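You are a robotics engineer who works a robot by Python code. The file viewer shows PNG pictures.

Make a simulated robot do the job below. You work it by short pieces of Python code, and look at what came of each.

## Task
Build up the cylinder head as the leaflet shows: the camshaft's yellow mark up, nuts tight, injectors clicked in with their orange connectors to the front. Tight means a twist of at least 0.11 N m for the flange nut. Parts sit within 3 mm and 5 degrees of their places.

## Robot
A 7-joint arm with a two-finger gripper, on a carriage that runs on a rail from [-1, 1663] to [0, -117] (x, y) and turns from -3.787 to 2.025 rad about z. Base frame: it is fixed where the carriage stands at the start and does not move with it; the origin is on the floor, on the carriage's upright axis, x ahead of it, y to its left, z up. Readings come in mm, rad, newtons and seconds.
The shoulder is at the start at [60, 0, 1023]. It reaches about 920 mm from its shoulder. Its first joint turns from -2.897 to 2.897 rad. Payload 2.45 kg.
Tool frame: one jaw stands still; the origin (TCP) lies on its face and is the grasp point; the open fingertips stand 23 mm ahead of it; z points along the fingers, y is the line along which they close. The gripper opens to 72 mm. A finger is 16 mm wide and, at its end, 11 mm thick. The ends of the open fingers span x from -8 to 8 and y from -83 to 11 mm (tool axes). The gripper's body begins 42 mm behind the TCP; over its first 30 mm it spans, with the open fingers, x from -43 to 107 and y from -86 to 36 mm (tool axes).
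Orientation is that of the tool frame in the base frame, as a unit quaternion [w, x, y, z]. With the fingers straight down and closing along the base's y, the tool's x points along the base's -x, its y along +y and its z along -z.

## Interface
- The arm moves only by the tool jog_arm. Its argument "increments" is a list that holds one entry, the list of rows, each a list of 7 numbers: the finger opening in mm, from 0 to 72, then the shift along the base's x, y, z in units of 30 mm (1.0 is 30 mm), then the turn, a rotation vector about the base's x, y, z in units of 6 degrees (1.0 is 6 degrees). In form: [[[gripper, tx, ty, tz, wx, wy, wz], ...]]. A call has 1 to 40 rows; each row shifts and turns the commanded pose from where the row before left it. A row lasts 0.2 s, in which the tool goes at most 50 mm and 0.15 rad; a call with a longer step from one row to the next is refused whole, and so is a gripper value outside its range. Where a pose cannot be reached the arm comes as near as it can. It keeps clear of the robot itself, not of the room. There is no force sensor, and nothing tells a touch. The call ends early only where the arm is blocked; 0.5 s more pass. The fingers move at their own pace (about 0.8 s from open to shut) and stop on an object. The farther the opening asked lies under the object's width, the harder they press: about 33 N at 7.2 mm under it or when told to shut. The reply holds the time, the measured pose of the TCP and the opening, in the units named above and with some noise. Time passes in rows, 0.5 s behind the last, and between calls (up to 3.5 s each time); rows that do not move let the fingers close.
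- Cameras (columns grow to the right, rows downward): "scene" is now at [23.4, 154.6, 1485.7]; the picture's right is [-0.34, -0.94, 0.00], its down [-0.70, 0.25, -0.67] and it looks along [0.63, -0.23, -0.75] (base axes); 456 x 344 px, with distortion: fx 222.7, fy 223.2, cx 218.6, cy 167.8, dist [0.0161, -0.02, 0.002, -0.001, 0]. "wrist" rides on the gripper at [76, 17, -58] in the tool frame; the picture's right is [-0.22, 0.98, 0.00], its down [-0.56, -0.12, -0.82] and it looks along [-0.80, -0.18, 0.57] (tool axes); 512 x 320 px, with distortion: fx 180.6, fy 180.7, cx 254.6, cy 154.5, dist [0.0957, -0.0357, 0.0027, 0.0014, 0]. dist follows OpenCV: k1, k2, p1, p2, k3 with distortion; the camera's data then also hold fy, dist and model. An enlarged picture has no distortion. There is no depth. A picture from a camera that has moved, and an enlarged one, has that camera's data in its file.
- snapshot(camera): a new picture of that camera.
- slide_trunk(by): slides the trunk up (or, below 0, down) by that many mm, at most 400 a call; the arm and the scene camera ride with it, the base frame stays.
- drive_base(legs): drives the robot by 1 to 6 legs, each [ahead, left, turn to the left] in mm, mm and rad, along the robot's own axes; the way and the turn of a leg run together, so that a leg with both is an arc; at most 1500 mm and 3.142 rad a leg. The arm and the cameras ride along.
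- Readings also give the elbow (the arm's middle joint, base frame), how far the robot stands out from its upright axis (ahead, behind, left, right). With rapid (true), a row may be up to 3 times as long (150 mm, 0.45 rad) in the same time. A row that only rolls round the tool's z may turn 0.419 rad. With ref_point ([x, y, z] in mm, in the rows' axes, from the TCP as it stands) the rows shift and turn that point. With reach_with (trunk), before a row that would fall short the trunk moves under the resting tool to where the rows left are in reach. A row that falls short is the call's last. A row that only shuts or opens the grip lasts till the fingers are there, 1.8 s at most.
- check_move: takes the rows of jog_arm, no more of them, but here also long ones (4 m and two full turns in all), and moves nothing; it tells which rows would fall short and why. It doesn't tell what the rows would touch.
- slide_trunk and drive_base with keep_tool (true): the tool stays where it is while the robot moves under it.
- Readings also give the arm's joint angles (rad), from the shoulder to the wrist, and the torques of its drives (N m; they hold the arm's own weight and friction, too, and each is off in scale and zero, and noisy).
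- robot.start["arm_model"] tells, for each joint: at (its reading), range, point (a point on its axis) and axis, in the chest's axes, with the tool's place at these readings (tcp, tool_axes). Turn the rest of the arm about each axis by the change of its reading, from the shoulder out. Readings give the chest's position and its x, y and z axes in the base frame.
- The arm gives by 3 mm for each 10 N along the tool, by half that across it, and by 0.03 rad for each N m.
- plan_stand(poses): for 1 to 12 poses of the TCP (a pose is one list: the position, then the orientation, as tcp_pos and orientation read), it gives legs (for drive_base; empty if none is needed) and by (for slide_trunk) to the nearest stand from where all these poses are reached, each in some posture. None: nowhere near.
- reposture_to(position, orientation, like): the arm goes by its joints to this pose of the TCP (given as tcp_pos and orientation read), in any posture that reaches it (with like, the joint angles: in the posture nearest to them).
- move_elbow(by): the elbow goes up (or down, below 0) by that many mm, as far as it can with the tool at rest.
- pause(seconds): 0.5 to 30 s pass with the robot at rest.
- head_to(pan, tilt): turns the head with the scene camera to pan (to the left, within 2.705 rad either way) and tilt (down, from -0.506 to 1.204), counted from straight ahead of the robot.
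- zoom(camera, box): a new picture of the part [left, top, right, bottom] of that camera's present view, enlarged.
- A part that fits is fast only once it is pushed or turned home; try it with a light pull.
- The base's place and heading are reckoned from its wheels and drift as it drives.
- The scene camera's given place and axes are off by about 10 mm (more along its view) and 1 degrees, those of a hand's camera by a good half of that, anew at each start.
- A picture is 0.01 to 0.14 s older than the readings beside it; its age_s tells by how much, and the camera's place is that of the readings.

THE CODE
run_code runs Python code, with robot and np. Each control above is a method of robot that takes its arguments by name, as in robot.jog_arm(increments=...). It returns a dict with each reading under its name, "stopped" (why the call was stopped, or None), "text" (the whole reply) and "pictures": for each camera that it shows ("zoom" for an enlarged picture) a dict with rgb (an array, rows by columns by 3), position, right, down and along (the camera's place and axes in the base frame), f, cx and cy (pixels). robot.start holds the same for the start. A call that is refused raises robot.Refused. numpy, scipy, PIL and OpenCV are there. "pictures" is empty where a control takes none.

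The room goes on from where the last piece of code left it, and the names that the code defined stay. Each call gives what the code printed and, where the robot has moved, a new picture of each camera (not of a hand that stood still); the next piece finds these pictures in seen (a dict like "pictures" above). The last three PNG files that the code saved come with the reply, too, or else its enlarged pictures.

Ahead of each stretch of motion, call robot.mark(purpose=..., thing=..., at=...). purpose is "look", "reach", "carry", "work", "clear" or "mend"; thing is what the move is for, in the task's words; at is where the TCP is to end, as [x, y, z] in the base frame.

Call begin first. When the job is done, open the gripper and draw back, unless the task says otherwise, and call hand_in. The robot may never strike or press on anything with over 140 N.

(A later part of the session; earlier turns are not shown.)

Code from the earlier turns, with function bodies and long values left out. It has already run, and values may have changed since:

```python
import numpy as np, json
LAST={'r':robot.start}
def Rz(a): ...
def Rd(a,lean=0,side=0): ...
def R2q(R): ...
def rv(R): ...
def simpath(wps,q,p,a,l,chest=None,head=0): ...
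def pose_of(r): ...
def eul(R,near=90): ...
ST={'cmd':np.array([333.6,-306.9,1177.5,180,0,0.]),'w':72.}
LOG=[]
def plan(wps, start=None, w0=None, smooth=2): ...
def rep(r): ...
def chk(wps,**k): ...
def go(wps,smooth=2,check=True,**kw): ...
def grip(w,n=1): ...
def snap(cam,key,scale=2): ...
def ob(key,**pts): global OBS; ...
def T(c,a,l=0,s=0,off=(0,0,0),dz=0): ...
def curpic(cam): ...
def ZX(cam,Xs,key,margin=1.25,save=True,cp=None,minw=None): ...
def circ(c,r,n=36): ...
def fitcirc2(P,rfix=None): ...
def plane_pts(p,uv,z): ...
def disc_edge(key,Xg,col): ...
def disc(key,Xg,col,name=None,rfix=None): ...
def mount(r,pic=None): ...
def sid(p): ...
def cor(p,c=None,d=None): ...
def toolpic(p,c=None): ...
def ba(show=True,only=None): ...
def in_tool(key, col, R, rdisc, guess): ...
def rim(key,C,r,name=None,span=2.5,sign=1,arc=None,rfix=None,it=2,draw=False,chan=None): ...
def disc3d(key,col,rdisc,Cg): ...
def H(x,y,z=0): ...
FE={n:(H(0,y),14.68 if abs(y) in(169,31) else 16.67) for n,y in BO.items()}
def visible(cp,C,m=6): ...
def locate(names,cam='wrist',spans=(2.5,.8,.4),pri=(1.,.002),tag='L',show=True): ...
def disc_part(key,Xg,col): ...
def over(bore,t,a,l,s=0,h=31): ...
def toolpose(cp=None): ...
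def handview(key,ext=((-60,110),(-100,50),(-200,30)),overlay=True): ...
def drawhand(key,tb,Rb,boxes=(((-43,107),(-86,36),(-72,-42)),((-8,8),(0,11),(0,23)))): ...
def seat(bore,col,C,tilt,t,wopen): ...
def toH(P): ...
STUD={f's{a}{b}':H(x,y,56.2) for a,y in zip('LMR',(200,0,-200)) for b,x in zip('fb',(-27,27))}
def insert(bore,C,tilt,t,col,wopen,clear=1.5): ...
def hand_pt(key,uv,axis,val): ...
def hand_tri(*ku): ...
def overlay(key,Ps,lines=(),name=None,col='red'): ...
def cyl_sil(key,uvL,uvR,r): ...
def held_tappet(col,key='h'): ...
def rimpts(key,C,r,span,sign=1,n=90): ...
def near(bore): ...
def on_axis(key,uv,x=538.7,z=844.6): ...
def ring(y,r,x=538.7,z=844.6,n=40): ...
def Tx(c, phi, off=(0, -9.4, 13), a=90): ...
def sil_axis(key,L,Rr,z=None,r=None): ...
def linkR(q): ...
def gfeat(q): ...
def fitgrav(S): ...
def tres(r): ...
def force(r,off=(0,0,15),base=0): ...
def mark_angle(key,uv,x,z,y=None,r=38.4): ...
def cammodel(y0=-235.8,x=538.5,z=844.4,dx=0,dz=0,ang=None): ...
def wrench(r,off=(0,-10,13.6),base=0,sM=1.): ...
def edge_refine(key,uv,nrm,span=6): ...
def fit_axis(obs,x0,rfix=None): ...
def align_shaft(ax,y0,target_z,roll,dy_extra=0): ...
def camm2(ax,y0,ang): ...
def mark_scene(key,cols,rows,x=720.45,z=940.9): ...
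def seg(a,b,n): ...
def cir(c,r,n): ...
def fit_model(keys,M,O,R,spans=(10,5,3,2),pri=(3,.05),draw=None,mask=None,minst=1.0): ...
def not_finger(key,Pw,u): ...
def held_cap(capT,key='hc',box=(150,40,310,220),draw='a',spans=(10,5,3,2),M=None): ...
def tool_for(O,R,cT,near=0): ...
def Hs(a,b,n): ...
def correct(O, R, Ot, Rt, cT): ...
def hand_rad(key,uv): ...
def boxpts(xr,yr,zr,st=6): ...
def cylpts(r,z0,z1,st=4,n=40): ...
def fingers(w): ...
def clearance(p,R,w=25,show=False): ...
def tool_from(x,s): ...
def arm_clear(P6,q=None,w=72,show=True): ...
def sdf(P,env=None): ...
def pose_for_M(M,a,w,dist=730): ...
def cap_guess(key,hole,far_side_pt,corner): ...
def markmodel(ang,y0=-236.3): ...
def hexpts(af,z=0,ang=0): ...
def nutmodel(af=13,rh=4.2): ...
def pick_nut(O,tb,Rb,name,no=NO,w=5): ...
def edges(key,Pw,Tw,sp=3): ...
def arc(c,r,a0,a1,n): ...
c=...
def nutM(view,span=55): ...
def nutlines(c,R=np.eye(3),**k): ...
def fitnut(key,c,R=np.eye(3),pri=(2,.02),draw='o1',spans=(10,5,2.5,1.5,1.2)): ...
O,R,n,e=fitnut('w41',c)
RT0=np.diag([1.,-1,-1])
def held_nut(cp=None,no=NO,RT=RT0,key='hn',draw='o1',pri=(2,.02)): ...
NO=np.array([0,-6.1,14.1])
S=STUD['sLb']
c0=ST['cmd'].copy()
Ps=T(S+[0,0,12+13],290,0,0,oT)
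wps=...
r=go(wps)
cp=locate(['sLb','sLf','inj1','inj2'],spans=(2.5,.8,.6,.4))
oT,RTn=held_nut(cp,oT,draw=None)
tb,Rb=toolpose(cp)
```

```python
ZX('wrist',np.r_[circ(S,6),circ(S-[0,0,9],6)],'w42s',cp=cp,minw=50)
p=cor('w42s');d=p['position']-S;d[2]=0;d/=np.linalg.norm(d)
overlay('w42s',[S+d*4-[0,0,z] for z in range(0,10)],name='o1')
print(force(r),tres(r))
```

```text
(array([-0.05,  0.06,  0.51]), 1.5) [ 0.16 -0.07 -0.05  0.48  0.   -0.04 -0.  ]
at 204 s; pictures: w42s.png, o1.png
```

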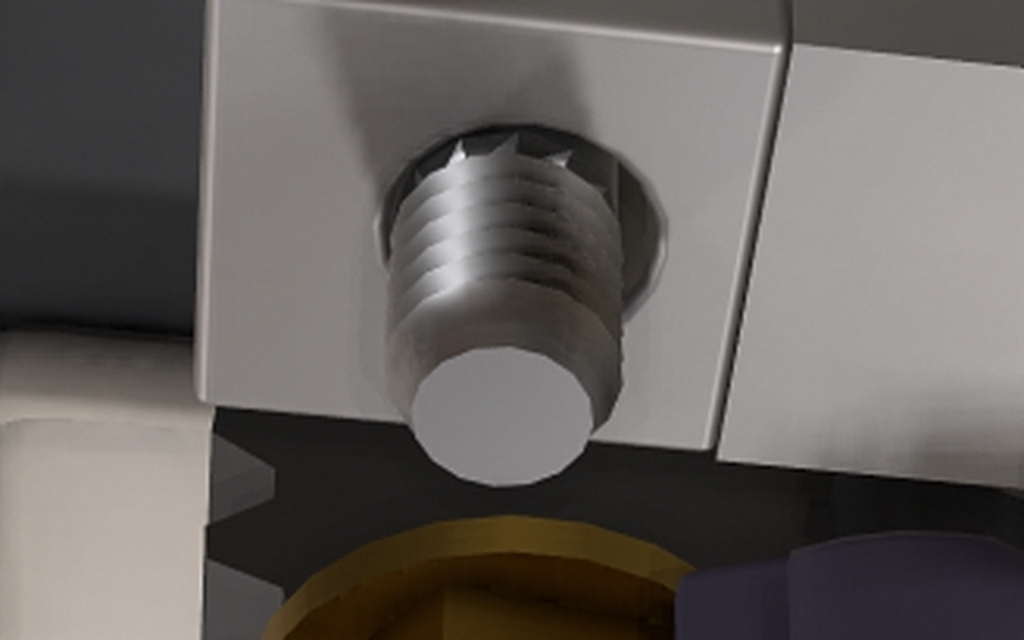

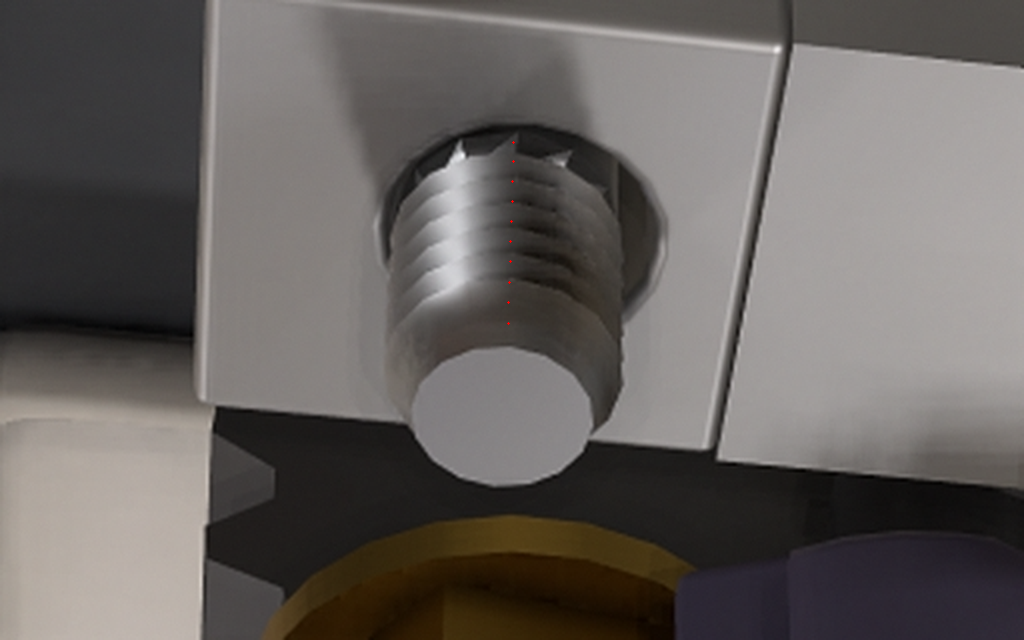

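```python
O=tb+Rb@oT;d=S-O;c0=ST['cmd'].copy();B0=tres(r)
P=c0+[d[0],d[1],d[2]+11.95-3,0,0,0]
robot.mark(purpose='carry',thing='flange nut 1',at=[float(x) for x in P[:3]])
r=go([(P+[0,0,5,0,0,0],None,6),(P,None,2)],smooth=1)
print(force(r,(0,-6,20)),tres(r))
CAPZ=961.55
def look_nut(S,names,no,RT=RT0,draw='o1',key='wn'):
    cp=locate(names,spans=(2.5,.8,.6,.4))
    oT,RTn=held_nut(cp,no,RT,draw=None)
    tb,Rb=toolpose(cp);O=tb+Rb@oT
    print('nut-stud xy',(O-S)[:2],'flange gap',round(O[2]-11.95-CAPZ,2),'tool',tb,eul(Rb,ST['cmd'][3]))
    ZX('wrist',np.r_[circ(S,18),circ(S+[0,0,14],14),circ(S-[0,0,9],14)],key,cp=cp,save=False)
    if draw: overlay(key,[],nutlines(O,Rb@RTn)+[circ(S,3.1),circ(S-[0,0,8.9],4)],name=draw)
    return cp,oT,RTn,O
cp,oT,RTn,O=look_nut(S,['sLf','inj1'],oT)
```

```text
t 205.4 meas [742.  -38.9 994.2] [289.79  -0.25  -0.04] err [-0.58 -1.04  0.86 -0.21 -0.25 -0.04] w 12.7 stop None
   q [0.354, 1.138, 0.358, 0.785, -0.775, 1.501, -2.443] tau [-1.06, -28.54, 2.75, -6.87, 0.28, 0.24, 0.0] chest [-1.1, 122.0, 1101.9]
(array([ 0.68, -2.17,  2.09]), 2.2) [-2.05  1.51  0.59  1.22  0.31  0.3  -0.01]
locate [-0.22  1.15  0.13] [-0.09 -0.02  0.15] {'sLf': 54, 'inj1': 71}
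nut world [747.47 -36.23 978.55] in tool [-0.04 -5.99 14.45] rot in tool [ 0.1  -0.   -1.24] [88] 0.33
nut-stud xy [-0.05 -0.47] flange gap 5.05 tool [741.87 -38.33 993.  ] [289.76  -0.21  -0.04]
at 205 s; pictures: scene, wrist, o1.png
```

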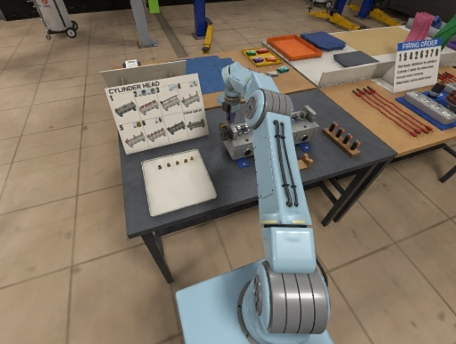

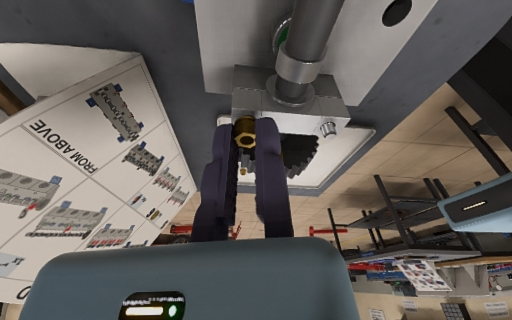

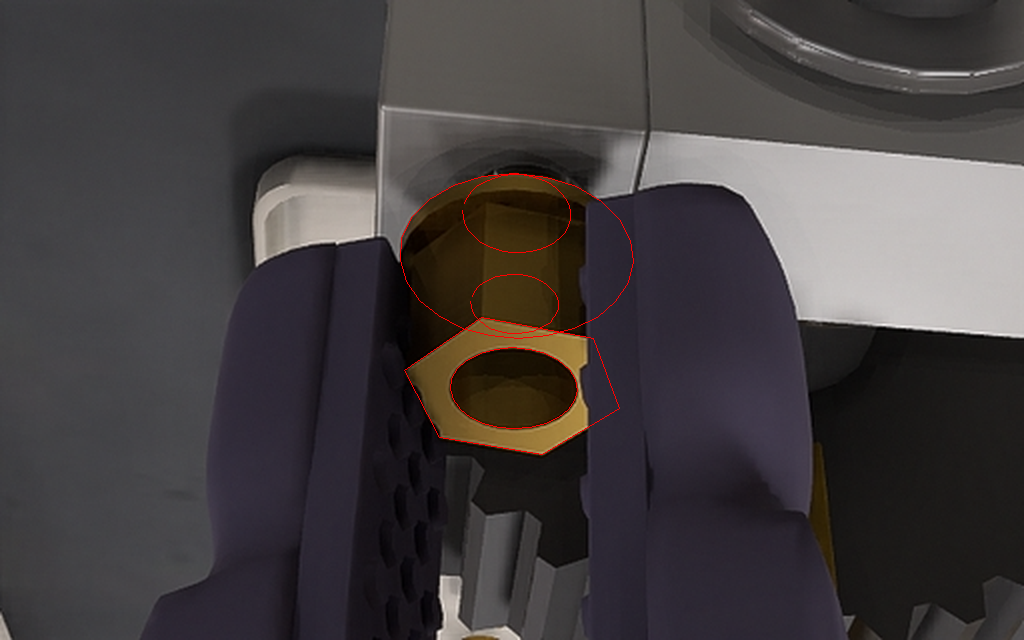

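```python
c0=ST['cmd'].copy();P=c0+[0,.3,-1.5,0,0,0]
r=go([(P,None,1.5)],smooth=1)
print(force(r,(0,-6,20)),tres(r))
cp,oT,RTn,O=look_nut(S,['sLf','inj1'],oT)
```

```text
t 205.9 meas [742.  -38.9 994.2] [289.79  -0.16   0.03] err [-0.58 -1.34  2.36 -0.21 -0.16  0.03] w 12.7 stop None
   q [0.354, 1.136, 0.358, 0.787, -0.775, 1.497, -2.442] tau [-0.31, -27.79, 2.94, -6.1, 0.6, 0.7, 0.03] chest [-1.0, 122.0, 1102.0]
(array([ 3.21, -3.35,  2.41]), 2.0) [-1.3   2.25  0.78  1.99  0.64  0.77  0.02]
locate [-0.15  1.1   0.25] [-0.06 -0.02  0.2 ] {'sLf': 52, 'inj1': 72}
nut world [747.54 -36.28 978.64] in tool [ 0.   -5.97 14.41] rot in tool [ 0.08 -0.08 -1.14] [88] 0.31
nut-stud xy [ 0.02 -0.52] flange gap 5.14 tool [741.95 -38.3  993.06] [289.76  -0.09  -0.08]
at 206 s; pictures: scene, wrist, o1.png
```

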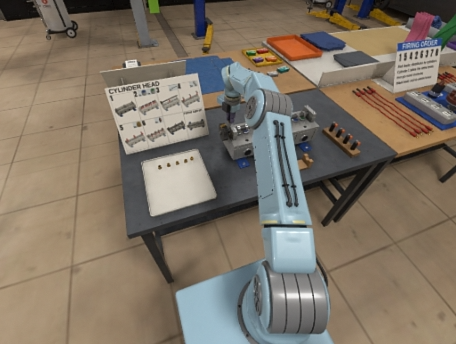

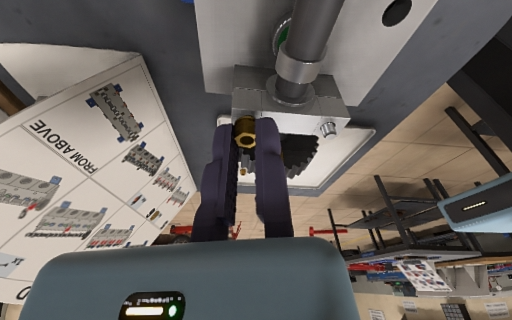

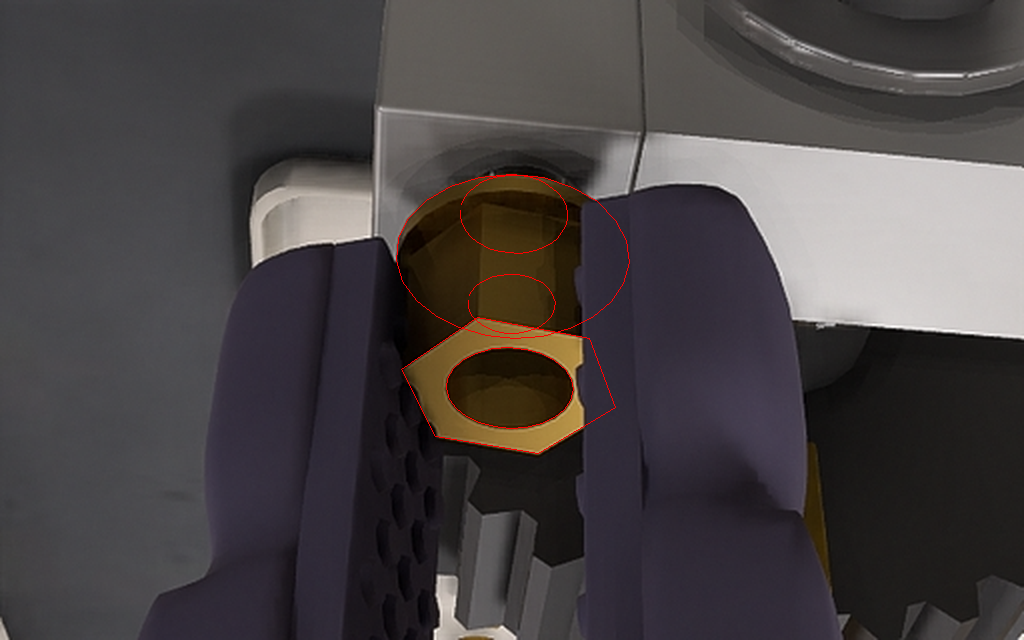

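```python
print([j['range'] for j in robot.start['arm_model']['joints']] if 'joints' in robot.start['arm_model'] else robot.start['arm_model'])
def rollrows(deg,w,step=23.5):
    n=int(np.ceil(abs(deg)/step+.5)) if abs(deg)>step*.6 else 1
    wt=np.ones(n)
    if n>2: wt[0]=wt[-1]=.62
    while abs(deg)*wt.max()/wt.sum()>step: wt=np.r_[wt[0],1,wt[1:]]
    return [[float(w),0,0,0,0,0,float(deg*x/wt.sum()/6)] for x in wt]
def roll(deg,off,w=None,step=23.5,extra=(),pre=()):
    # deg<0: clockwise seen from above, about the vertical through tool point off
    w=ST['w'] if w is None else w;c0=ST['cmd'].copy();ref=Rd(*c0[3:])@np.array(off,float)
    rows=list(pre)+rollrows(deg,w,step)+list(extra)
    t=robot.check_move(increments=[rows],ref_point=[float(x) for x in ref])['text']
    if 'every row is in reach' not in t: raise RuntimeError(t)
    r=robot.jog_arm(increments=[rows],ref_point=[float(x) for x in ref])
    if r['stopped']: print('STOPPED',r['text'])
    sh=np.array(rows)[:,1:4].sum(0)*30
    ST['cmd']=T(c0[:3]+ref+sh,c0[3]+deg,c0[4],c0[5],off);ST['w']=rows[-1][0];rep(r);return r
robot.mark(purpose='work',thing='flange nut 1',at=[float(x) for x in T(ST['cmd'][:3]+Rd(*ST['cmd'][3:])@oT,-10,0,0,oT)[:3]])
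try:
    r=roll(-300,oT)
    print(force(r,(0,-6,20)),tres(r))
    cp,oT,RTn,O=look_nut(S,['sLf','inj1','inj2'],oT)
except robot.Refused as e: print('refused',e)
```

```text
{'at': [0.73915, 0.13003, -0.11764, 1.75004, -0.41958, 1.49941, -1.29643], 'range': [[-2.86234, 2.86234], [-1.46608, 2.05949], [-2.56563, 2.56563], [0.03491, 2.56563], [-2.86234, 2.86234], [-2.86234, 2.86234], [-3.00197, 3.00197]], 'point': [[60.0, 0.0, -168.4], [60.0, 0.0, 0.0], [71.7, -10.6, 120.7], [123.7, -64.2, 397.5], [196.2, -147.5, 402.5], [333.1, -306.7, 335.6], [333.1, -306.7, 265.6]], 'axis': [[0.0, 0.0, -1.0], [0.6736, 0.7391, 0.0], [0.0959, -0.0874, 0.9916], [0.755, 0.6556, -0.0152], [0.6212, -0.7225, -0.3036], [0.8336, 0.2346, -0.5], [0.0002, 0.0, -1.0]], 'slides': [False, False, False, False, False, False, False], 'tcp': [333.2, -306.7, 154.0], 'tool_axes': [[-1.0, 0.0001, -0.0002], [0.0001, 1.0, 0.0], [0.0002, 0.0, -1.0]]}
refused row 2 steps farther than a row can; nothing moved
at 206 s; pictures: scene, wrist
```

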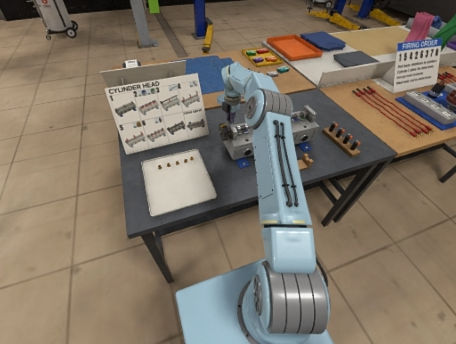

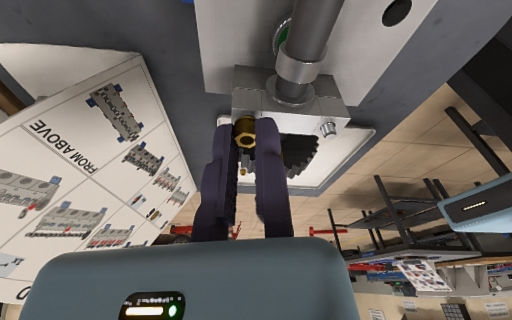

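```python
for step in [18.8,14,8.4]:
    try:
        r=roll(-300,oT,step=step);print('step',step);STEP=step;break
    except robot.Refused as e: print('refused',step,e)
print(force(r,(0,-6,20)),tres(r))
cp,oT,RTn,O=look_nut(S,['sLf','inj1','inj2'],oT)
```

```text
t 209.8 meas [746.6 -41.6 993. ] [-10.33   0.1    0.12] err [-0.55 -0.21  1.16 -0.33  0.1   0.12] w 11.9 stop None
   q [0.079, 1.182, -0.511, 0.731, 0.03, 1.562, 2.436] tau [-1.14, -27.88, -1.51, -6.19, 0.7, 0.75, 0.04] chest [-1.0, 121.9, 1102.0]
step 18.8
(array([ 1.39, -3.62,  3.11]), 2.8) [-2.13  2.25  1.1   1.36  0.59  0.63  0.03]
locate [-0.47  0.87  0.14] [ 0.   -0.   -0.07] {'sLf': 0, 'inj1': 90, 'inj2': 90}
nut world [747.7  -35.96 978.09] in tool [ 0.01 -5.96 14.37] rot in tool [ 0.03 -0.08 -0.32] [82] 0.35
nut-stud xy [ 0.18 -0.21] flange gap 4.59 tool [746.6  -41.84 992.45] [-10.21   0.09   0.09]
at 210 s; pictures: scene, wrist, o1.png
```

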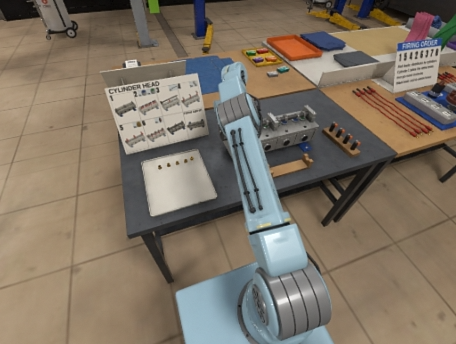

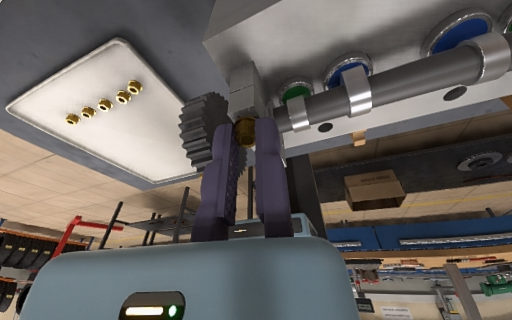

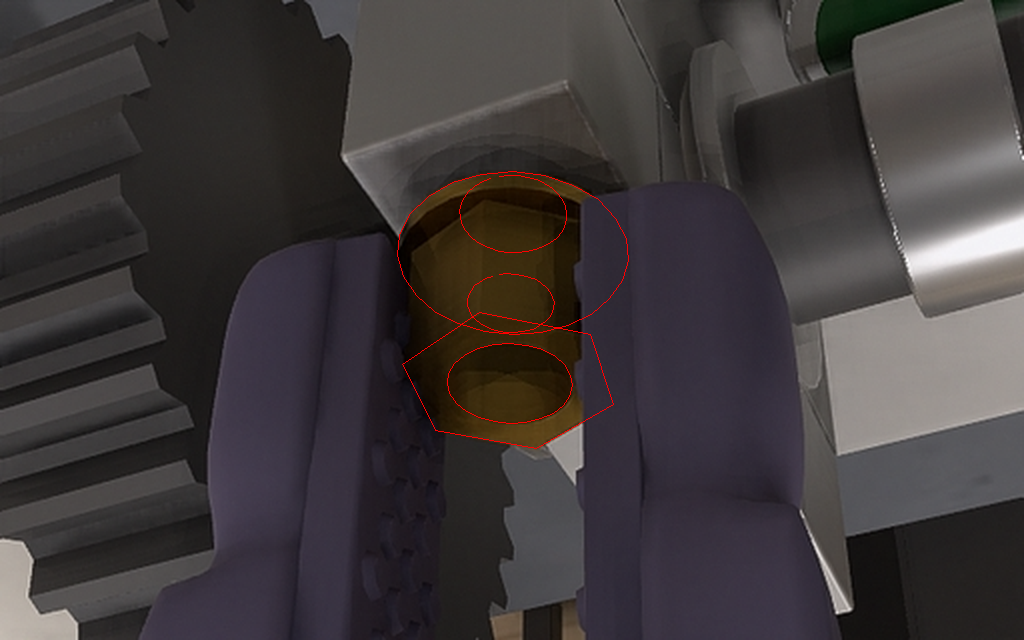

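```python
def rows_from(Ps,ws,start=None):
    cur=ST['cmd'] if start is None else start;rows=[]
    for P,w in zip(Ps,ws):
        rows.append([float(x) for x in [w,*((P[:3]-cur[:3])/30),*(np.degrees(rv(Rd(*P[3:])@Rd(*cur[3:]).T))/6)]]);cur=P
    return rows
def send(Ps,ws,quiet=False,**kw):
    rows=rows_from(Ps,ws)
    t=robot.check_move(increments=[rows])['text']
    if 'every row is in reach' not in t: raise RuntimeError(t)
    r=robot.jog_arm(increments=[rows],**kw)
    if r['stopped']: print('STOPPED',r['text'])
    ST['cmd']=np.array(Ps[-1],float);ST['w']=ws[-1]
    if quiet: LAST['r']=r;LOG.append((ST['cmd'].copy(),{k:v for k,v in r.items() if k!='pictures'}))
    else: rep(r)
    return r
def ramp(deg,step):
    wt=np.array([.55,1,.55]) if abs(deg)>step*1.3 else np.ones(1 if abs(deg)<step*.7 else 2)
    while abs(deg)*wt.max()/wt.sum()>step: wt=np.r_[wt[0],1,wt[1:]]
    return np.cumsum(wt)/wt.sum()
def back(C,deg,z=None,wo=21.,quiet=True):
    # open, spin back about the nut's axis C (cmd frame), end with the fixed jaw just off the flat
    c0=ST['cmd'].copy();z=c0[2] if z is None else z
    fr=ramp(deg,23.5);rho=np.full(len(fr),wo/2-.2);rho[0]=9.3;rho[-1]=7.2
    Ps=[c0]+[T([C[0],C[1],z],c0[3]+deg*f,0,0,(0,-p,0)) for f,p in zip(fr,rho)]
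    return send(Ps,[wo]*len(Ps),quiet,rapid=True)
def stroke(C,deg,dz,close=True,step=18.5,w=5.,rho=6.0,quiet=True):
    c0=ST['cmd'].copy();Ps=[]
    if close: P=T([C[0],C[1],c0[2]],c0[3],0,0,(0,-rho,0));Ps=[P,P]
    Ps+=[T([C[0],C[1],c0[2]+dz*f],c0[3]-deg*f,0,0,(0,-rho,0)) for f in ramp(deg,step)]
    return send(Ps,[w]*len(Ps),quiet)
def status(r):
    p,R=pose_of(r);print('t',r['t'],'a',round(ST['cmd'][3],1),'z',p[2],'dz',round(p[2]-ST['cmd'][2],2),'w',r['width'],'F',force(r,(0,-6,20))[0],'t7',round(tres(r)[6],3),'q7',r['joint angles'][6])
C=(ST['cmd'][:3]+Rd(*ST['cmd'][3:])@[0,-6,0])[:2]+[.3,-.5];print(C-S[:2])
r=back(C,300);status(r)
cp,oT2,RTn,O=look_nut(S,['sLf','inj1','inj2'],(0,-7.2,14.2),draw='o2')
```

```text
[ 0.97 -0.23]
t 213.5 a 290.0 z 993.2 dz 1.36 w 21.2 F [-0.29 -0.41  0.84] t7 0.049 q7 -2.435
locate [-0.93  0.47 -0.5 ] [-0.03  0.    0.22] {'sLf': 47, 'inj1': 72}
nut world [747.48 -36.16 977.58] in tool [ 1.31 -6.91 13.58] rot in tool [-0.17 -0.03 -2.72] [95] 0.31
nut-stud xy [-0.04 -0.41] flange gap 4.08 tool [740.5  -37.35 991.14] [290.22  -0.06   0.17]
at 213 s; pictures: scene, wrist, o2.png
```

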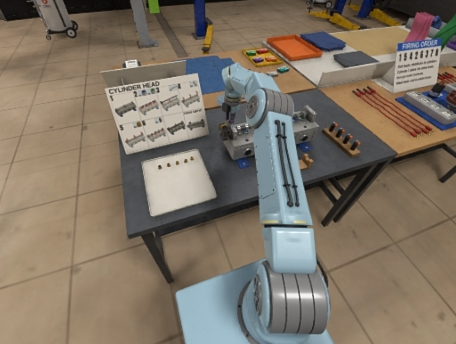

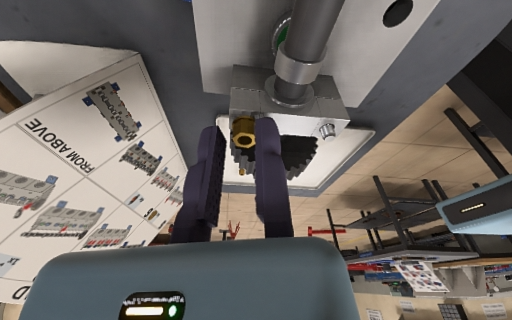

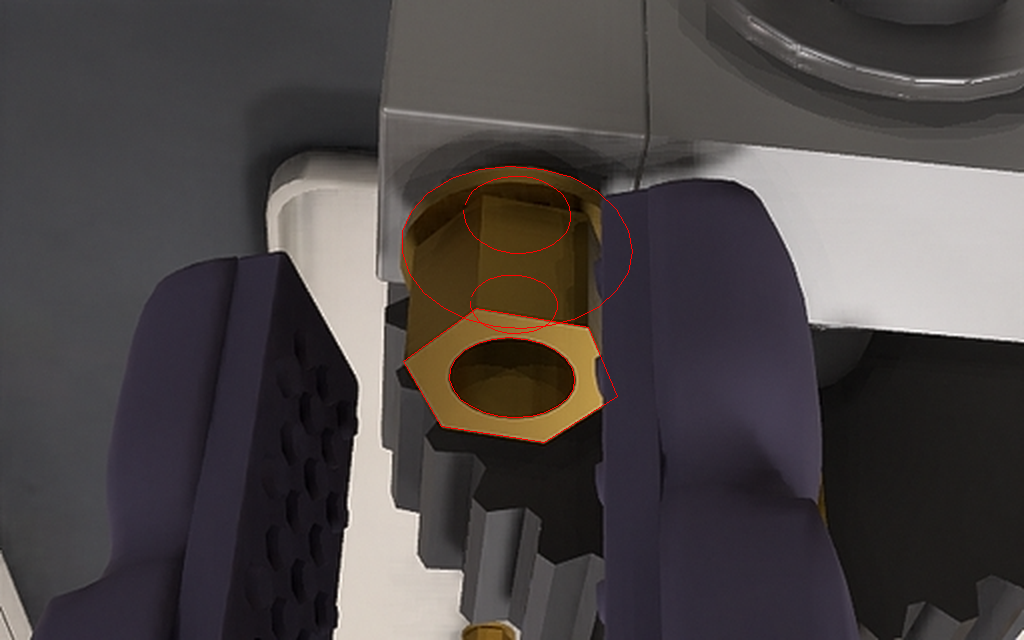

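```python
C=C+[.2,-1.0]
r=stroke(C,300,-1.04);status(r)
cp,oT2,RTn,O=look_nut(S,['inj1','inj2'],(0,-6,13.8),draw='o1')
r=back(C,300);status(r)
cp,oT2,RTn,O=look_nut(S,['sLf','inj1','inj2'],(0,-7.2,13.8),draw='o2')
```

```text
t 217.8 a -10.0 z 991.4 dz 0.6 w 12.2 F [2.49 0.75 1.9 ] t7 -0.042 q7 2.426
locate [-0.96 -0.13  0.49] [0.03 0.07 0.02] {'inj1': 90, 'inj2': 90}
nut world [748.27 -36.36 977.34] in tool [-0.2  -5.97 13.87] rot in tool [-0.01 -0.24  0.01] [80] 0.34
nut-stud xy [ 0.75 -0.61] flange gap 3.84 tool [747.35 -42.33 991.18] [-10.16   0.21   0.28]
t 221.5 a 290.0 z 990.7 dz -0.1 w 21.1 F [ 0.4  -0.02  0.42] t7 0.038 q7 -2.435
locate [ 0.84  1.37 -0.1 ] [-0.06 -0.04  0.17] {'sLf': 47, 'inj1': 90}
nut world [747.37 -36.21 976.58] in tool [ 0.27 -7.81 12.71] rot in tool [ 0.   -0.32 -0.55] [96] 0.12
nut-stud xy [-0.15 -0.46] flange gap 3.08 tool [739.94 -38.62 989.29] [290.18   0.16  -0.  ]
at 221 s; pictures: scene, wrist, o1.png, o2.png
```

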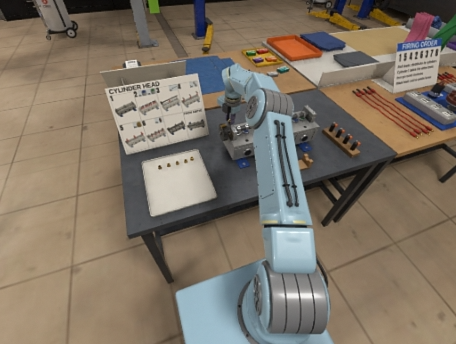

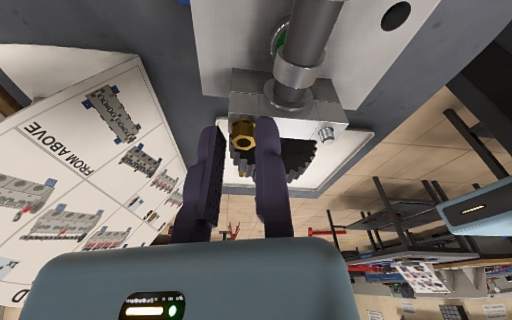

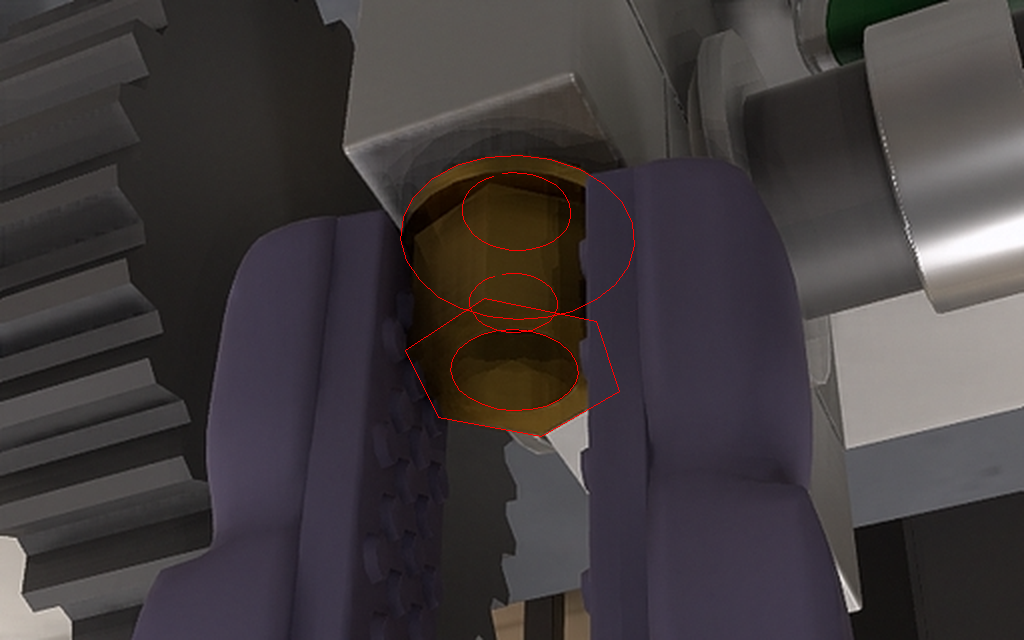

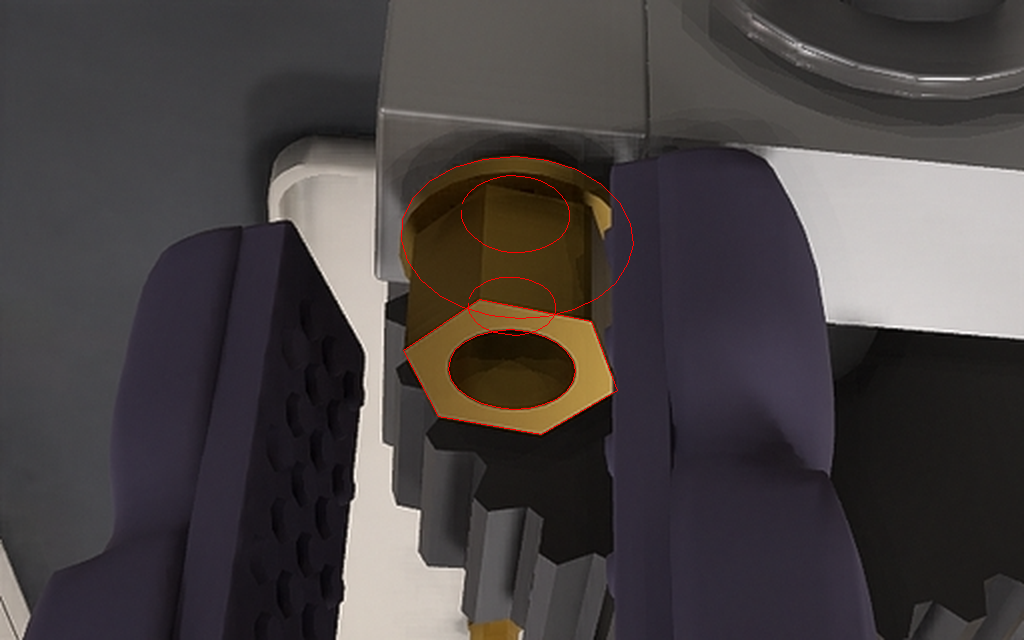

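```python
def stroke(C,deg,dz,close=True,step=18.5,w=5.,rho=6.0,quiet=True,z0=None):
    c0=ST['cmd'].copy();Ps=[];z0=c0[2] if z0 is None else z0
    if close: P=T([C[0],C[1],z0],c0[3],0,0,(0,-rho,0));Ps=[P,P]
    Ps+=[T([C[0],C[1],z0+dz*f],c0[3]-deg*f,0,0,(0,-rho,0)) for f in ramp(deg,step)]
    return send(Ps,[w]*len(Ps),quiet)
C=C+[.3,.1]
r=stroke(C,300,-1.04,z0=ST['cmd'][2]+1.2);status(r)
r=back(C,300);status(r)
cp,oT2,RTn,O=look_nut(S,['sLf','inj1','inj2'],(0,-7.2,13.8),draw=None)
assert 13<oT2[2]<16 and abs(oT2[0])<1.5
r=stroke(C,300,-1.04);status(r)
r=back(C,300);status(r)
cp,oT2,RTn,O=look_nut(S,['sLf','inj1','inj2'],(0,-7.2,13.8),draw='o2')
```

```text
t 225.9 a -10.0 z 990.6 dz -0.36 w 11.9 F [-0.28 -0.06 -0.81] t7 -0.011 q7 2.409
t 229.6 a 290.0 z 991.2 dz 0.24 w 21.3 F [-0.66 -0.17  0.75] t7 -0.062 q7 -2.436
locate [ 0.7   1.16 -0.93] [-0.01 -0.04  0.24] {'sLf': 47, 'inj1': 81}
nut world [747.43 -31.74 971.91] in tool [-3.77 -7.97 18.2 ] rot in tool [ 0.81 -3.5  -0.29] [92] 0.72
nut-stud xy [-0.09  4.02] flange gap -1.59 tool [741.25 -37.97 990.12] [290.08   0.1   -0.07]
Traceback (most recent call last):
  File "code125", line 10, in <module>
    assert 13<oT2[2]<16 and abs(oT2[0])<1.5
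           ^^^^^^^^^^^^^^^^^^^^^^^^^^^^^^^^
AssertionError
at 230 s; pictures: scene, wrist, 790_zoom.png, 791_zoom.png, 792_zoom.png
```

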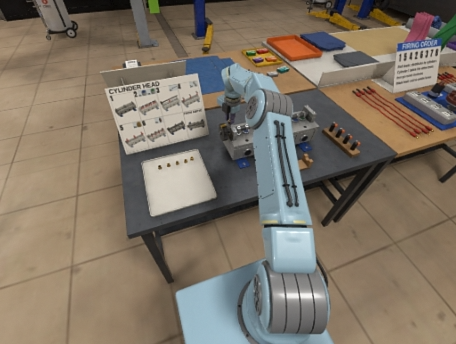

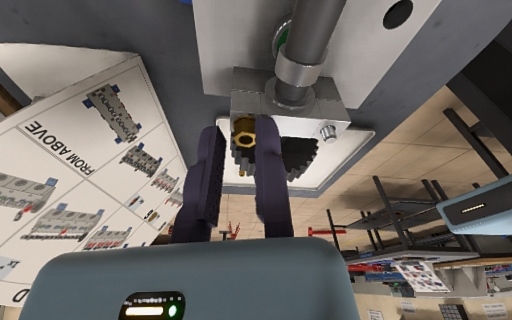

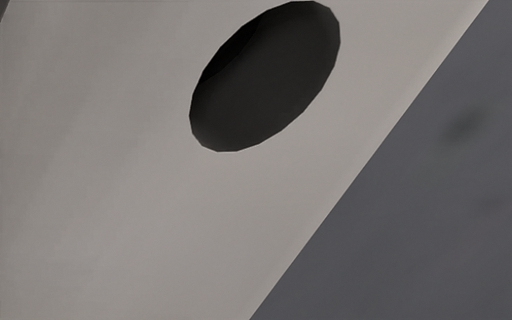

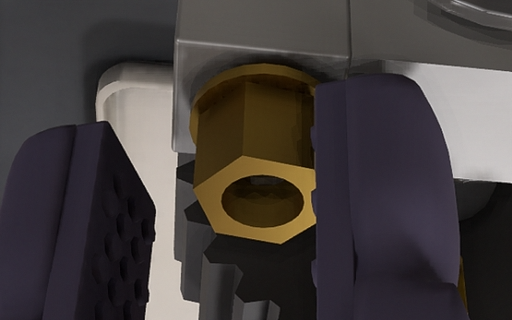

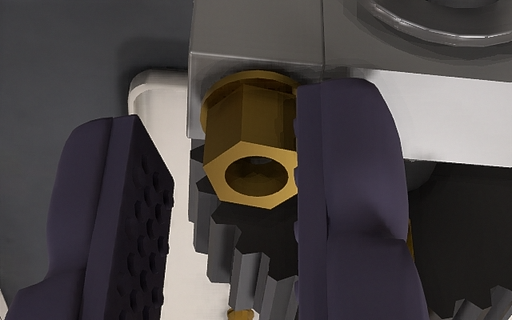

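```python
def on_stud(S,names,gap,ang=None,draw='o1',key='wn',cp=None):
    # nut on stud S with about this gap; returns nut top (world), its yaw, tool pose
    cp=locate(names,spans=(2.5,.8,.6,.4),show=False) if cp is None else cp
    tb,Rb=toolpose(cp);a=eul(Rb,ST['cmd'][3])[0];ang=a if ang is None else ang
    c=np.r_[S[:2]+[0,-.3],CAPZ+gap+11.95]
    ZX('wrist',np.r_[circ(c,14),circ(c-[0,0,12],14)],key,cp=cp,save=False)
    best=None
    for dz in [0,-.8,.8]:
        for sp in [(6,3,1.5,1.2),(3,2,1.5,1.2)]:
            O,R,n,e=fitnut(key,c+[0,0,dz],Rz(np.radians(ang)),pri=(1,.012),draw=None,spans=sp)
            sc=e+.002*(100-n[0])
            if best is None or sc<best[0]: best=(sc,O,R,n,e)
    _,O,R,n,e=best
    if draw: overlay(key,[],nutlines(O,R),name=draw)
    oT=(O-tb)@Rb;yaw=np.degrees(np.arctan2(R[1,0],R[0,0]))
    print('nut-stud',(O-S)[:2],'gap',round(O[2]-11.95-CAPZ,2),'in tool',oT,'yaw-a',round((yaw-a+30)%60-30,1),'tilt',round(np.degrees(np.arccos(min(1,R[2,2]))),1),n,e)
    return O,oT,tb,Rb
O,oT2,tb,Rb=on_stud(S,['sLf','inj1'],2.05)
```

```text
nut-stud [ 0.05 -0.48] gap 2.09 in tool [ 0.49 -6.51 14.57] yaw-a 0.6 tilt 0.1 [91] 0.07
at 230 s; pictures: o1.png
```

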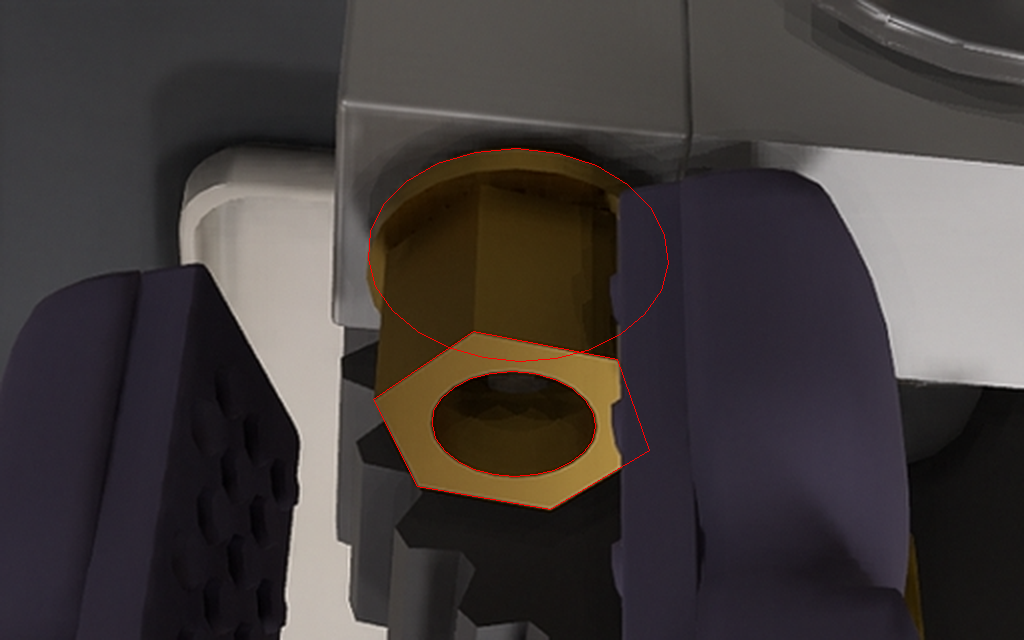

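```python
C=C+[-.1,-.1]
r=stroke(C,300,-1.04);status(r)
r=back(C,300);status(r)
O,oT2,tb,Rb=on_stud(S,['sLf','inj1'],1.05)
```

```text
t 234.1 a -10.0 z 990.3 dz 0.38 w 12.0 F [1.49 0.32 2.23] t7 -0.052 q7 2.428
t 237.9 a 290.0 z 988.9 dz -1.02 w 21.5 F [0.49 0.14 0.44] t7 -0.091 q7 -2.433
nut-stud [ 0.02 -0.4 ] gap 1.04 in tool [ 0.82 -7.34 13.07] yaw-a 1.0 tilt 0.1 [94] 0.25
at 238 s; pictures: scene, wrist, o1.png
```

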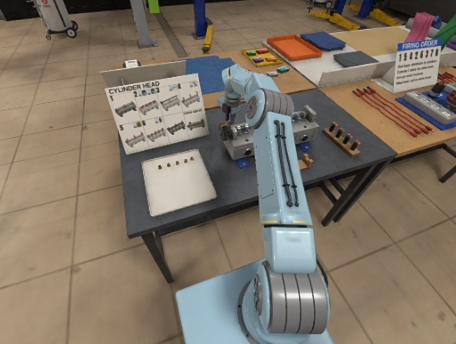

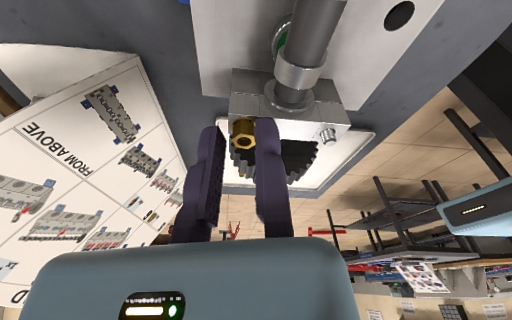

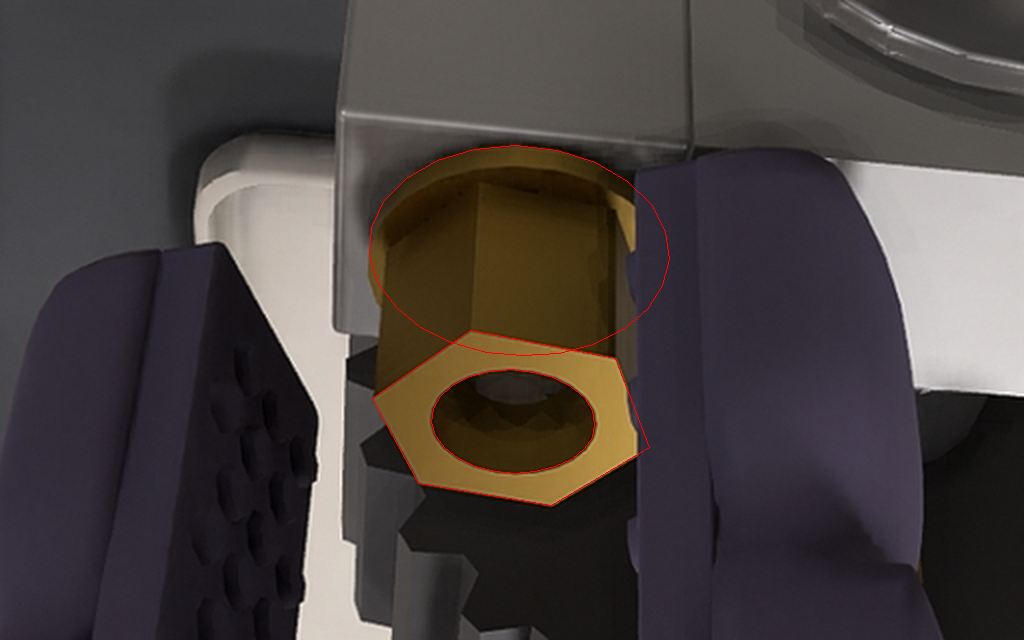

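```python
C=C+[.2,-.5]
r=stroke(C,225,-.78,z0=ST['cmd'][2]+.6);status(r)
TT=[]
def t7avg(n=6):
    v=[]
    for i in range(n):
        rr=robot.snapshot(camera='wrist')
        if 'joint torques' in rr: v.append(tres(rr)[6])
    return np.round(v,3)
print(t7avg())
for k in range(8):
    r=stroke(C,10,-.035,close=False);status(r)
    if abs(tres(r)[6])>.16 or r['width']>13.2: break
print(t7avg())
O,oT2,tb,Rb=on_stud(S,['sLf','inj1','inj2'],0.1)
```

```text
t 241.5 a 65.0 z 989.2 dz -0.54 w 12.0 F [2.7  1.17 2.14] t7 -0.042 q7 1.211
[]
t 242.1 a 55.0 z 988.7 dz -1.01 w 12.0 F [0.71 0.48 2.94] t7 0.018 q7 1.37
t 242.7 a 45.0 z 988.6 dz -1.07 w 12.0 F [ 1.26 -0.18  2.12] t7 0.118 q7 1.527
t 243.3 a 35.0 z 988.7 dz -0.94 w 12.5 F [-0.45  0.68  3.49] t7 0.228 q7 1.681
[]
nut-stud [0.84 0.45] gap 0.93 in tool [ 0.19 -6.05 14.35] yaw-a 0.5 tilt 0.2 [81] 0.34
at 243 s; pictures: scene, wrist, o1.png
```

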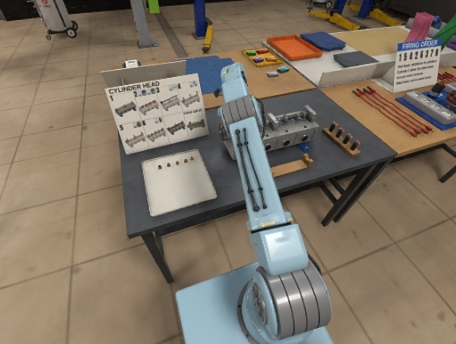

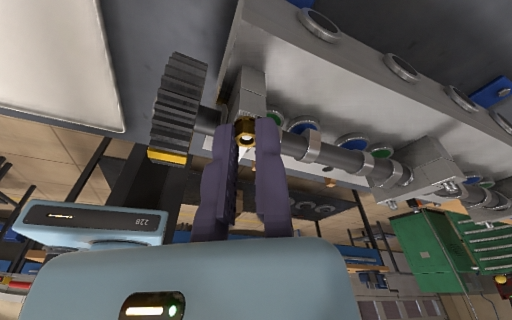

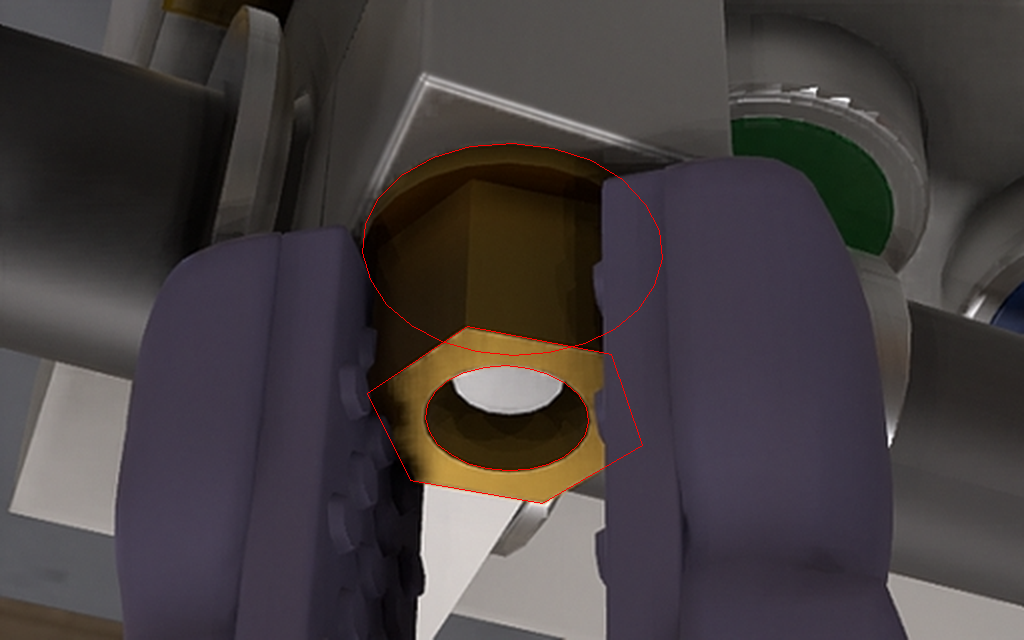

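```python
print([k for k in robot.snapshot(camera='wrist').keys()]);print([k for k in robot.check_move(increments=[[[5.,0,0,0,0,0,0]]]).keys()])
for i in range(2):
    r=robot.pause(seconds=.5);print(r['t'],round(tres(r)[6],3),r['width'])
t7=np.array([tres(l[1])[6] for l in LOG[-60:-3] if 'joint torques' in l[1]]);print(t7.mean(),t7.std(),np.median(abs(t7-np.median(t7)))*1.48)
```

```text
['stopped', 'text', 'taken', 'pictures']
['stopped', 'text', 'every row is in reach', 'pictures']
243.8 0.208 12.5
244.3 0.108 12.5
-0.012068108112002809 0.06977226658121588 0.060257489400488494
at 244 s; pictures: scene, wrist
```

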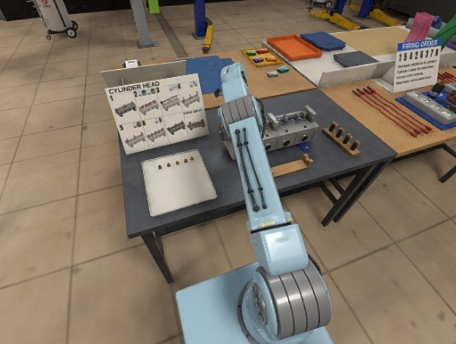

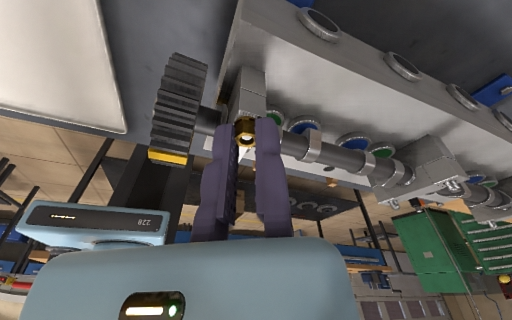

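```python
r=stroke(C,10,0,close=False);status(r)
r=robot.pause(seconds=.5);print(r['t'],round(tres(r)[6],3),r['width'])
O,oT2,tb,Rb=on_stud(S,['sLf','inj1','inj2'],0.5)
```

```text
t 244.8 a 25.0 z 988.8 dz -0.84 w 12.8 F [ 0.53 -0.07  2.91] t7 0.248 q7 1.84
245.3 0.218 12.8
nut-stud [ 1.08 -0.22] gap 0.5 in tool [ 0.67 -6.19 13.91] yaw-a 1.0 tilt 0.7 [78] 0.39
at 245 s; pictures: scene, wrist, o1.png
```

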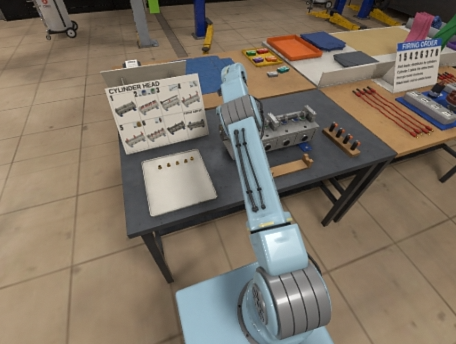

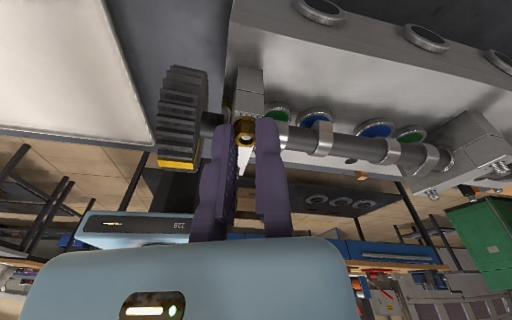

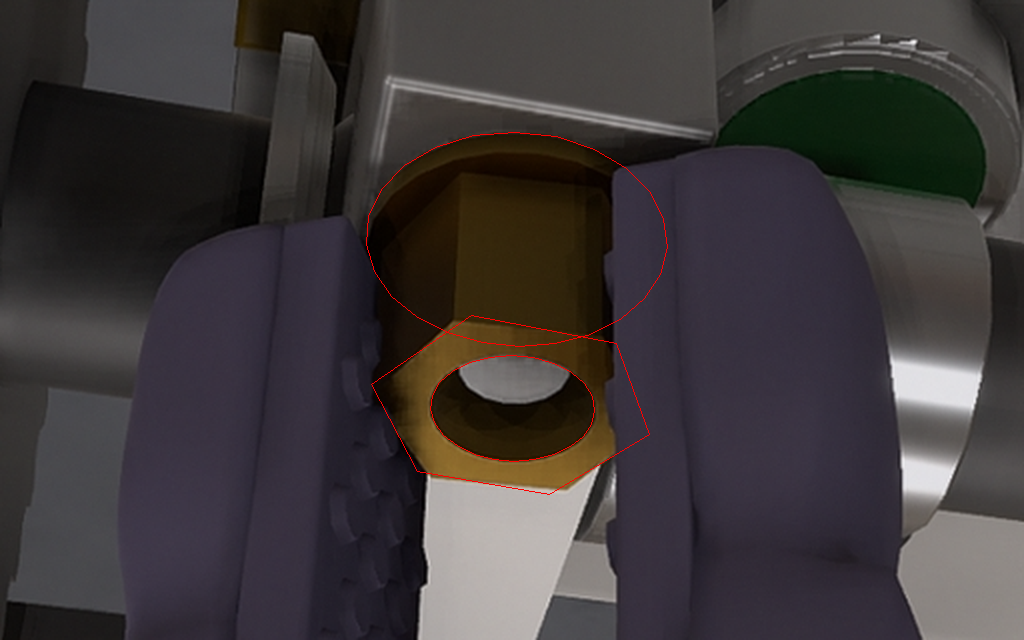

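```python
def nut_yaw(key,c,a,rng=(-15,-10,-5,0,5,10,15,20)):
    best=None
    for d in rng:
        O,R,n,e=fitnut(key,c,Rz(np.radians(a+d)),pri=(1,.02),draw=None,spans=(4,2,1.5,1.2));sc=e+.002*(100-n[0])
        if best is None or sc<best[0]: best=(sc,O,R,n,e)
    _,O,R,n,e=best;return O,np.degrees(np.arctan2(R[1,0],R[0,0])),n,e
print(nut_yaw('wn',O,25))
YAW={'sLb':nut_yaw('wn',O,25)[1]}
def release(name,up=1030,wo=22.5):
    c0=ST['cmd'].copy();ty=Rd(*c0[3:])[:,1]
    robot.mark(purpose='clear',thing=name,at=[float(x) for x in np.r_[c0[:2]+ty[:2]*3,up]])
    return [(c0+[*(ty*1.5),0,0,0],wo,2),(c0+[*(ty*3),0,0,0],wo,2),(c0+[*(ty*3+[0,0,14]),0,0,0],wo,14)]
r=go(release('flange nut 1'),smooth=1)
O,oT2,tb,Rb=on_stud(S,['sLf','inj1','inj2'],0.3,ang=YAW['sLb']);print(nut_yaw('wn',O,25))
```

```text
(array([748.45, -35.97, 973.87]), np.float64(33.592256646007776), [85], 0.37)
t 246.4 meas [ 750.4  -45.8 1002. ] [24.96  0.16  0.2 ] err [-2.5  -0.16 -1.64 -0.04  0.16  0.2 ] w 22.8 stop None
   q [0.112, 1.187, -0.447, 0.665, -0.051, 1.609, 1.836] tau [0.79, -29.44, -2.25, -7.8, 0.01, 0.2, 0.04] chest [0.0, 123.3, 1102.1]
nut-stud [0.98 0.96] gap 2.31 in tool [ 0.46 -9.2  27.86] yaw-a 8.9 tilt 0.2 [104] 0.29
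(array([748.63, -34.77, 975.95]), np.float64(33.18220225076128), [104], 0.26)
at 246 s; pictures: scene, wrist, o1.png
```

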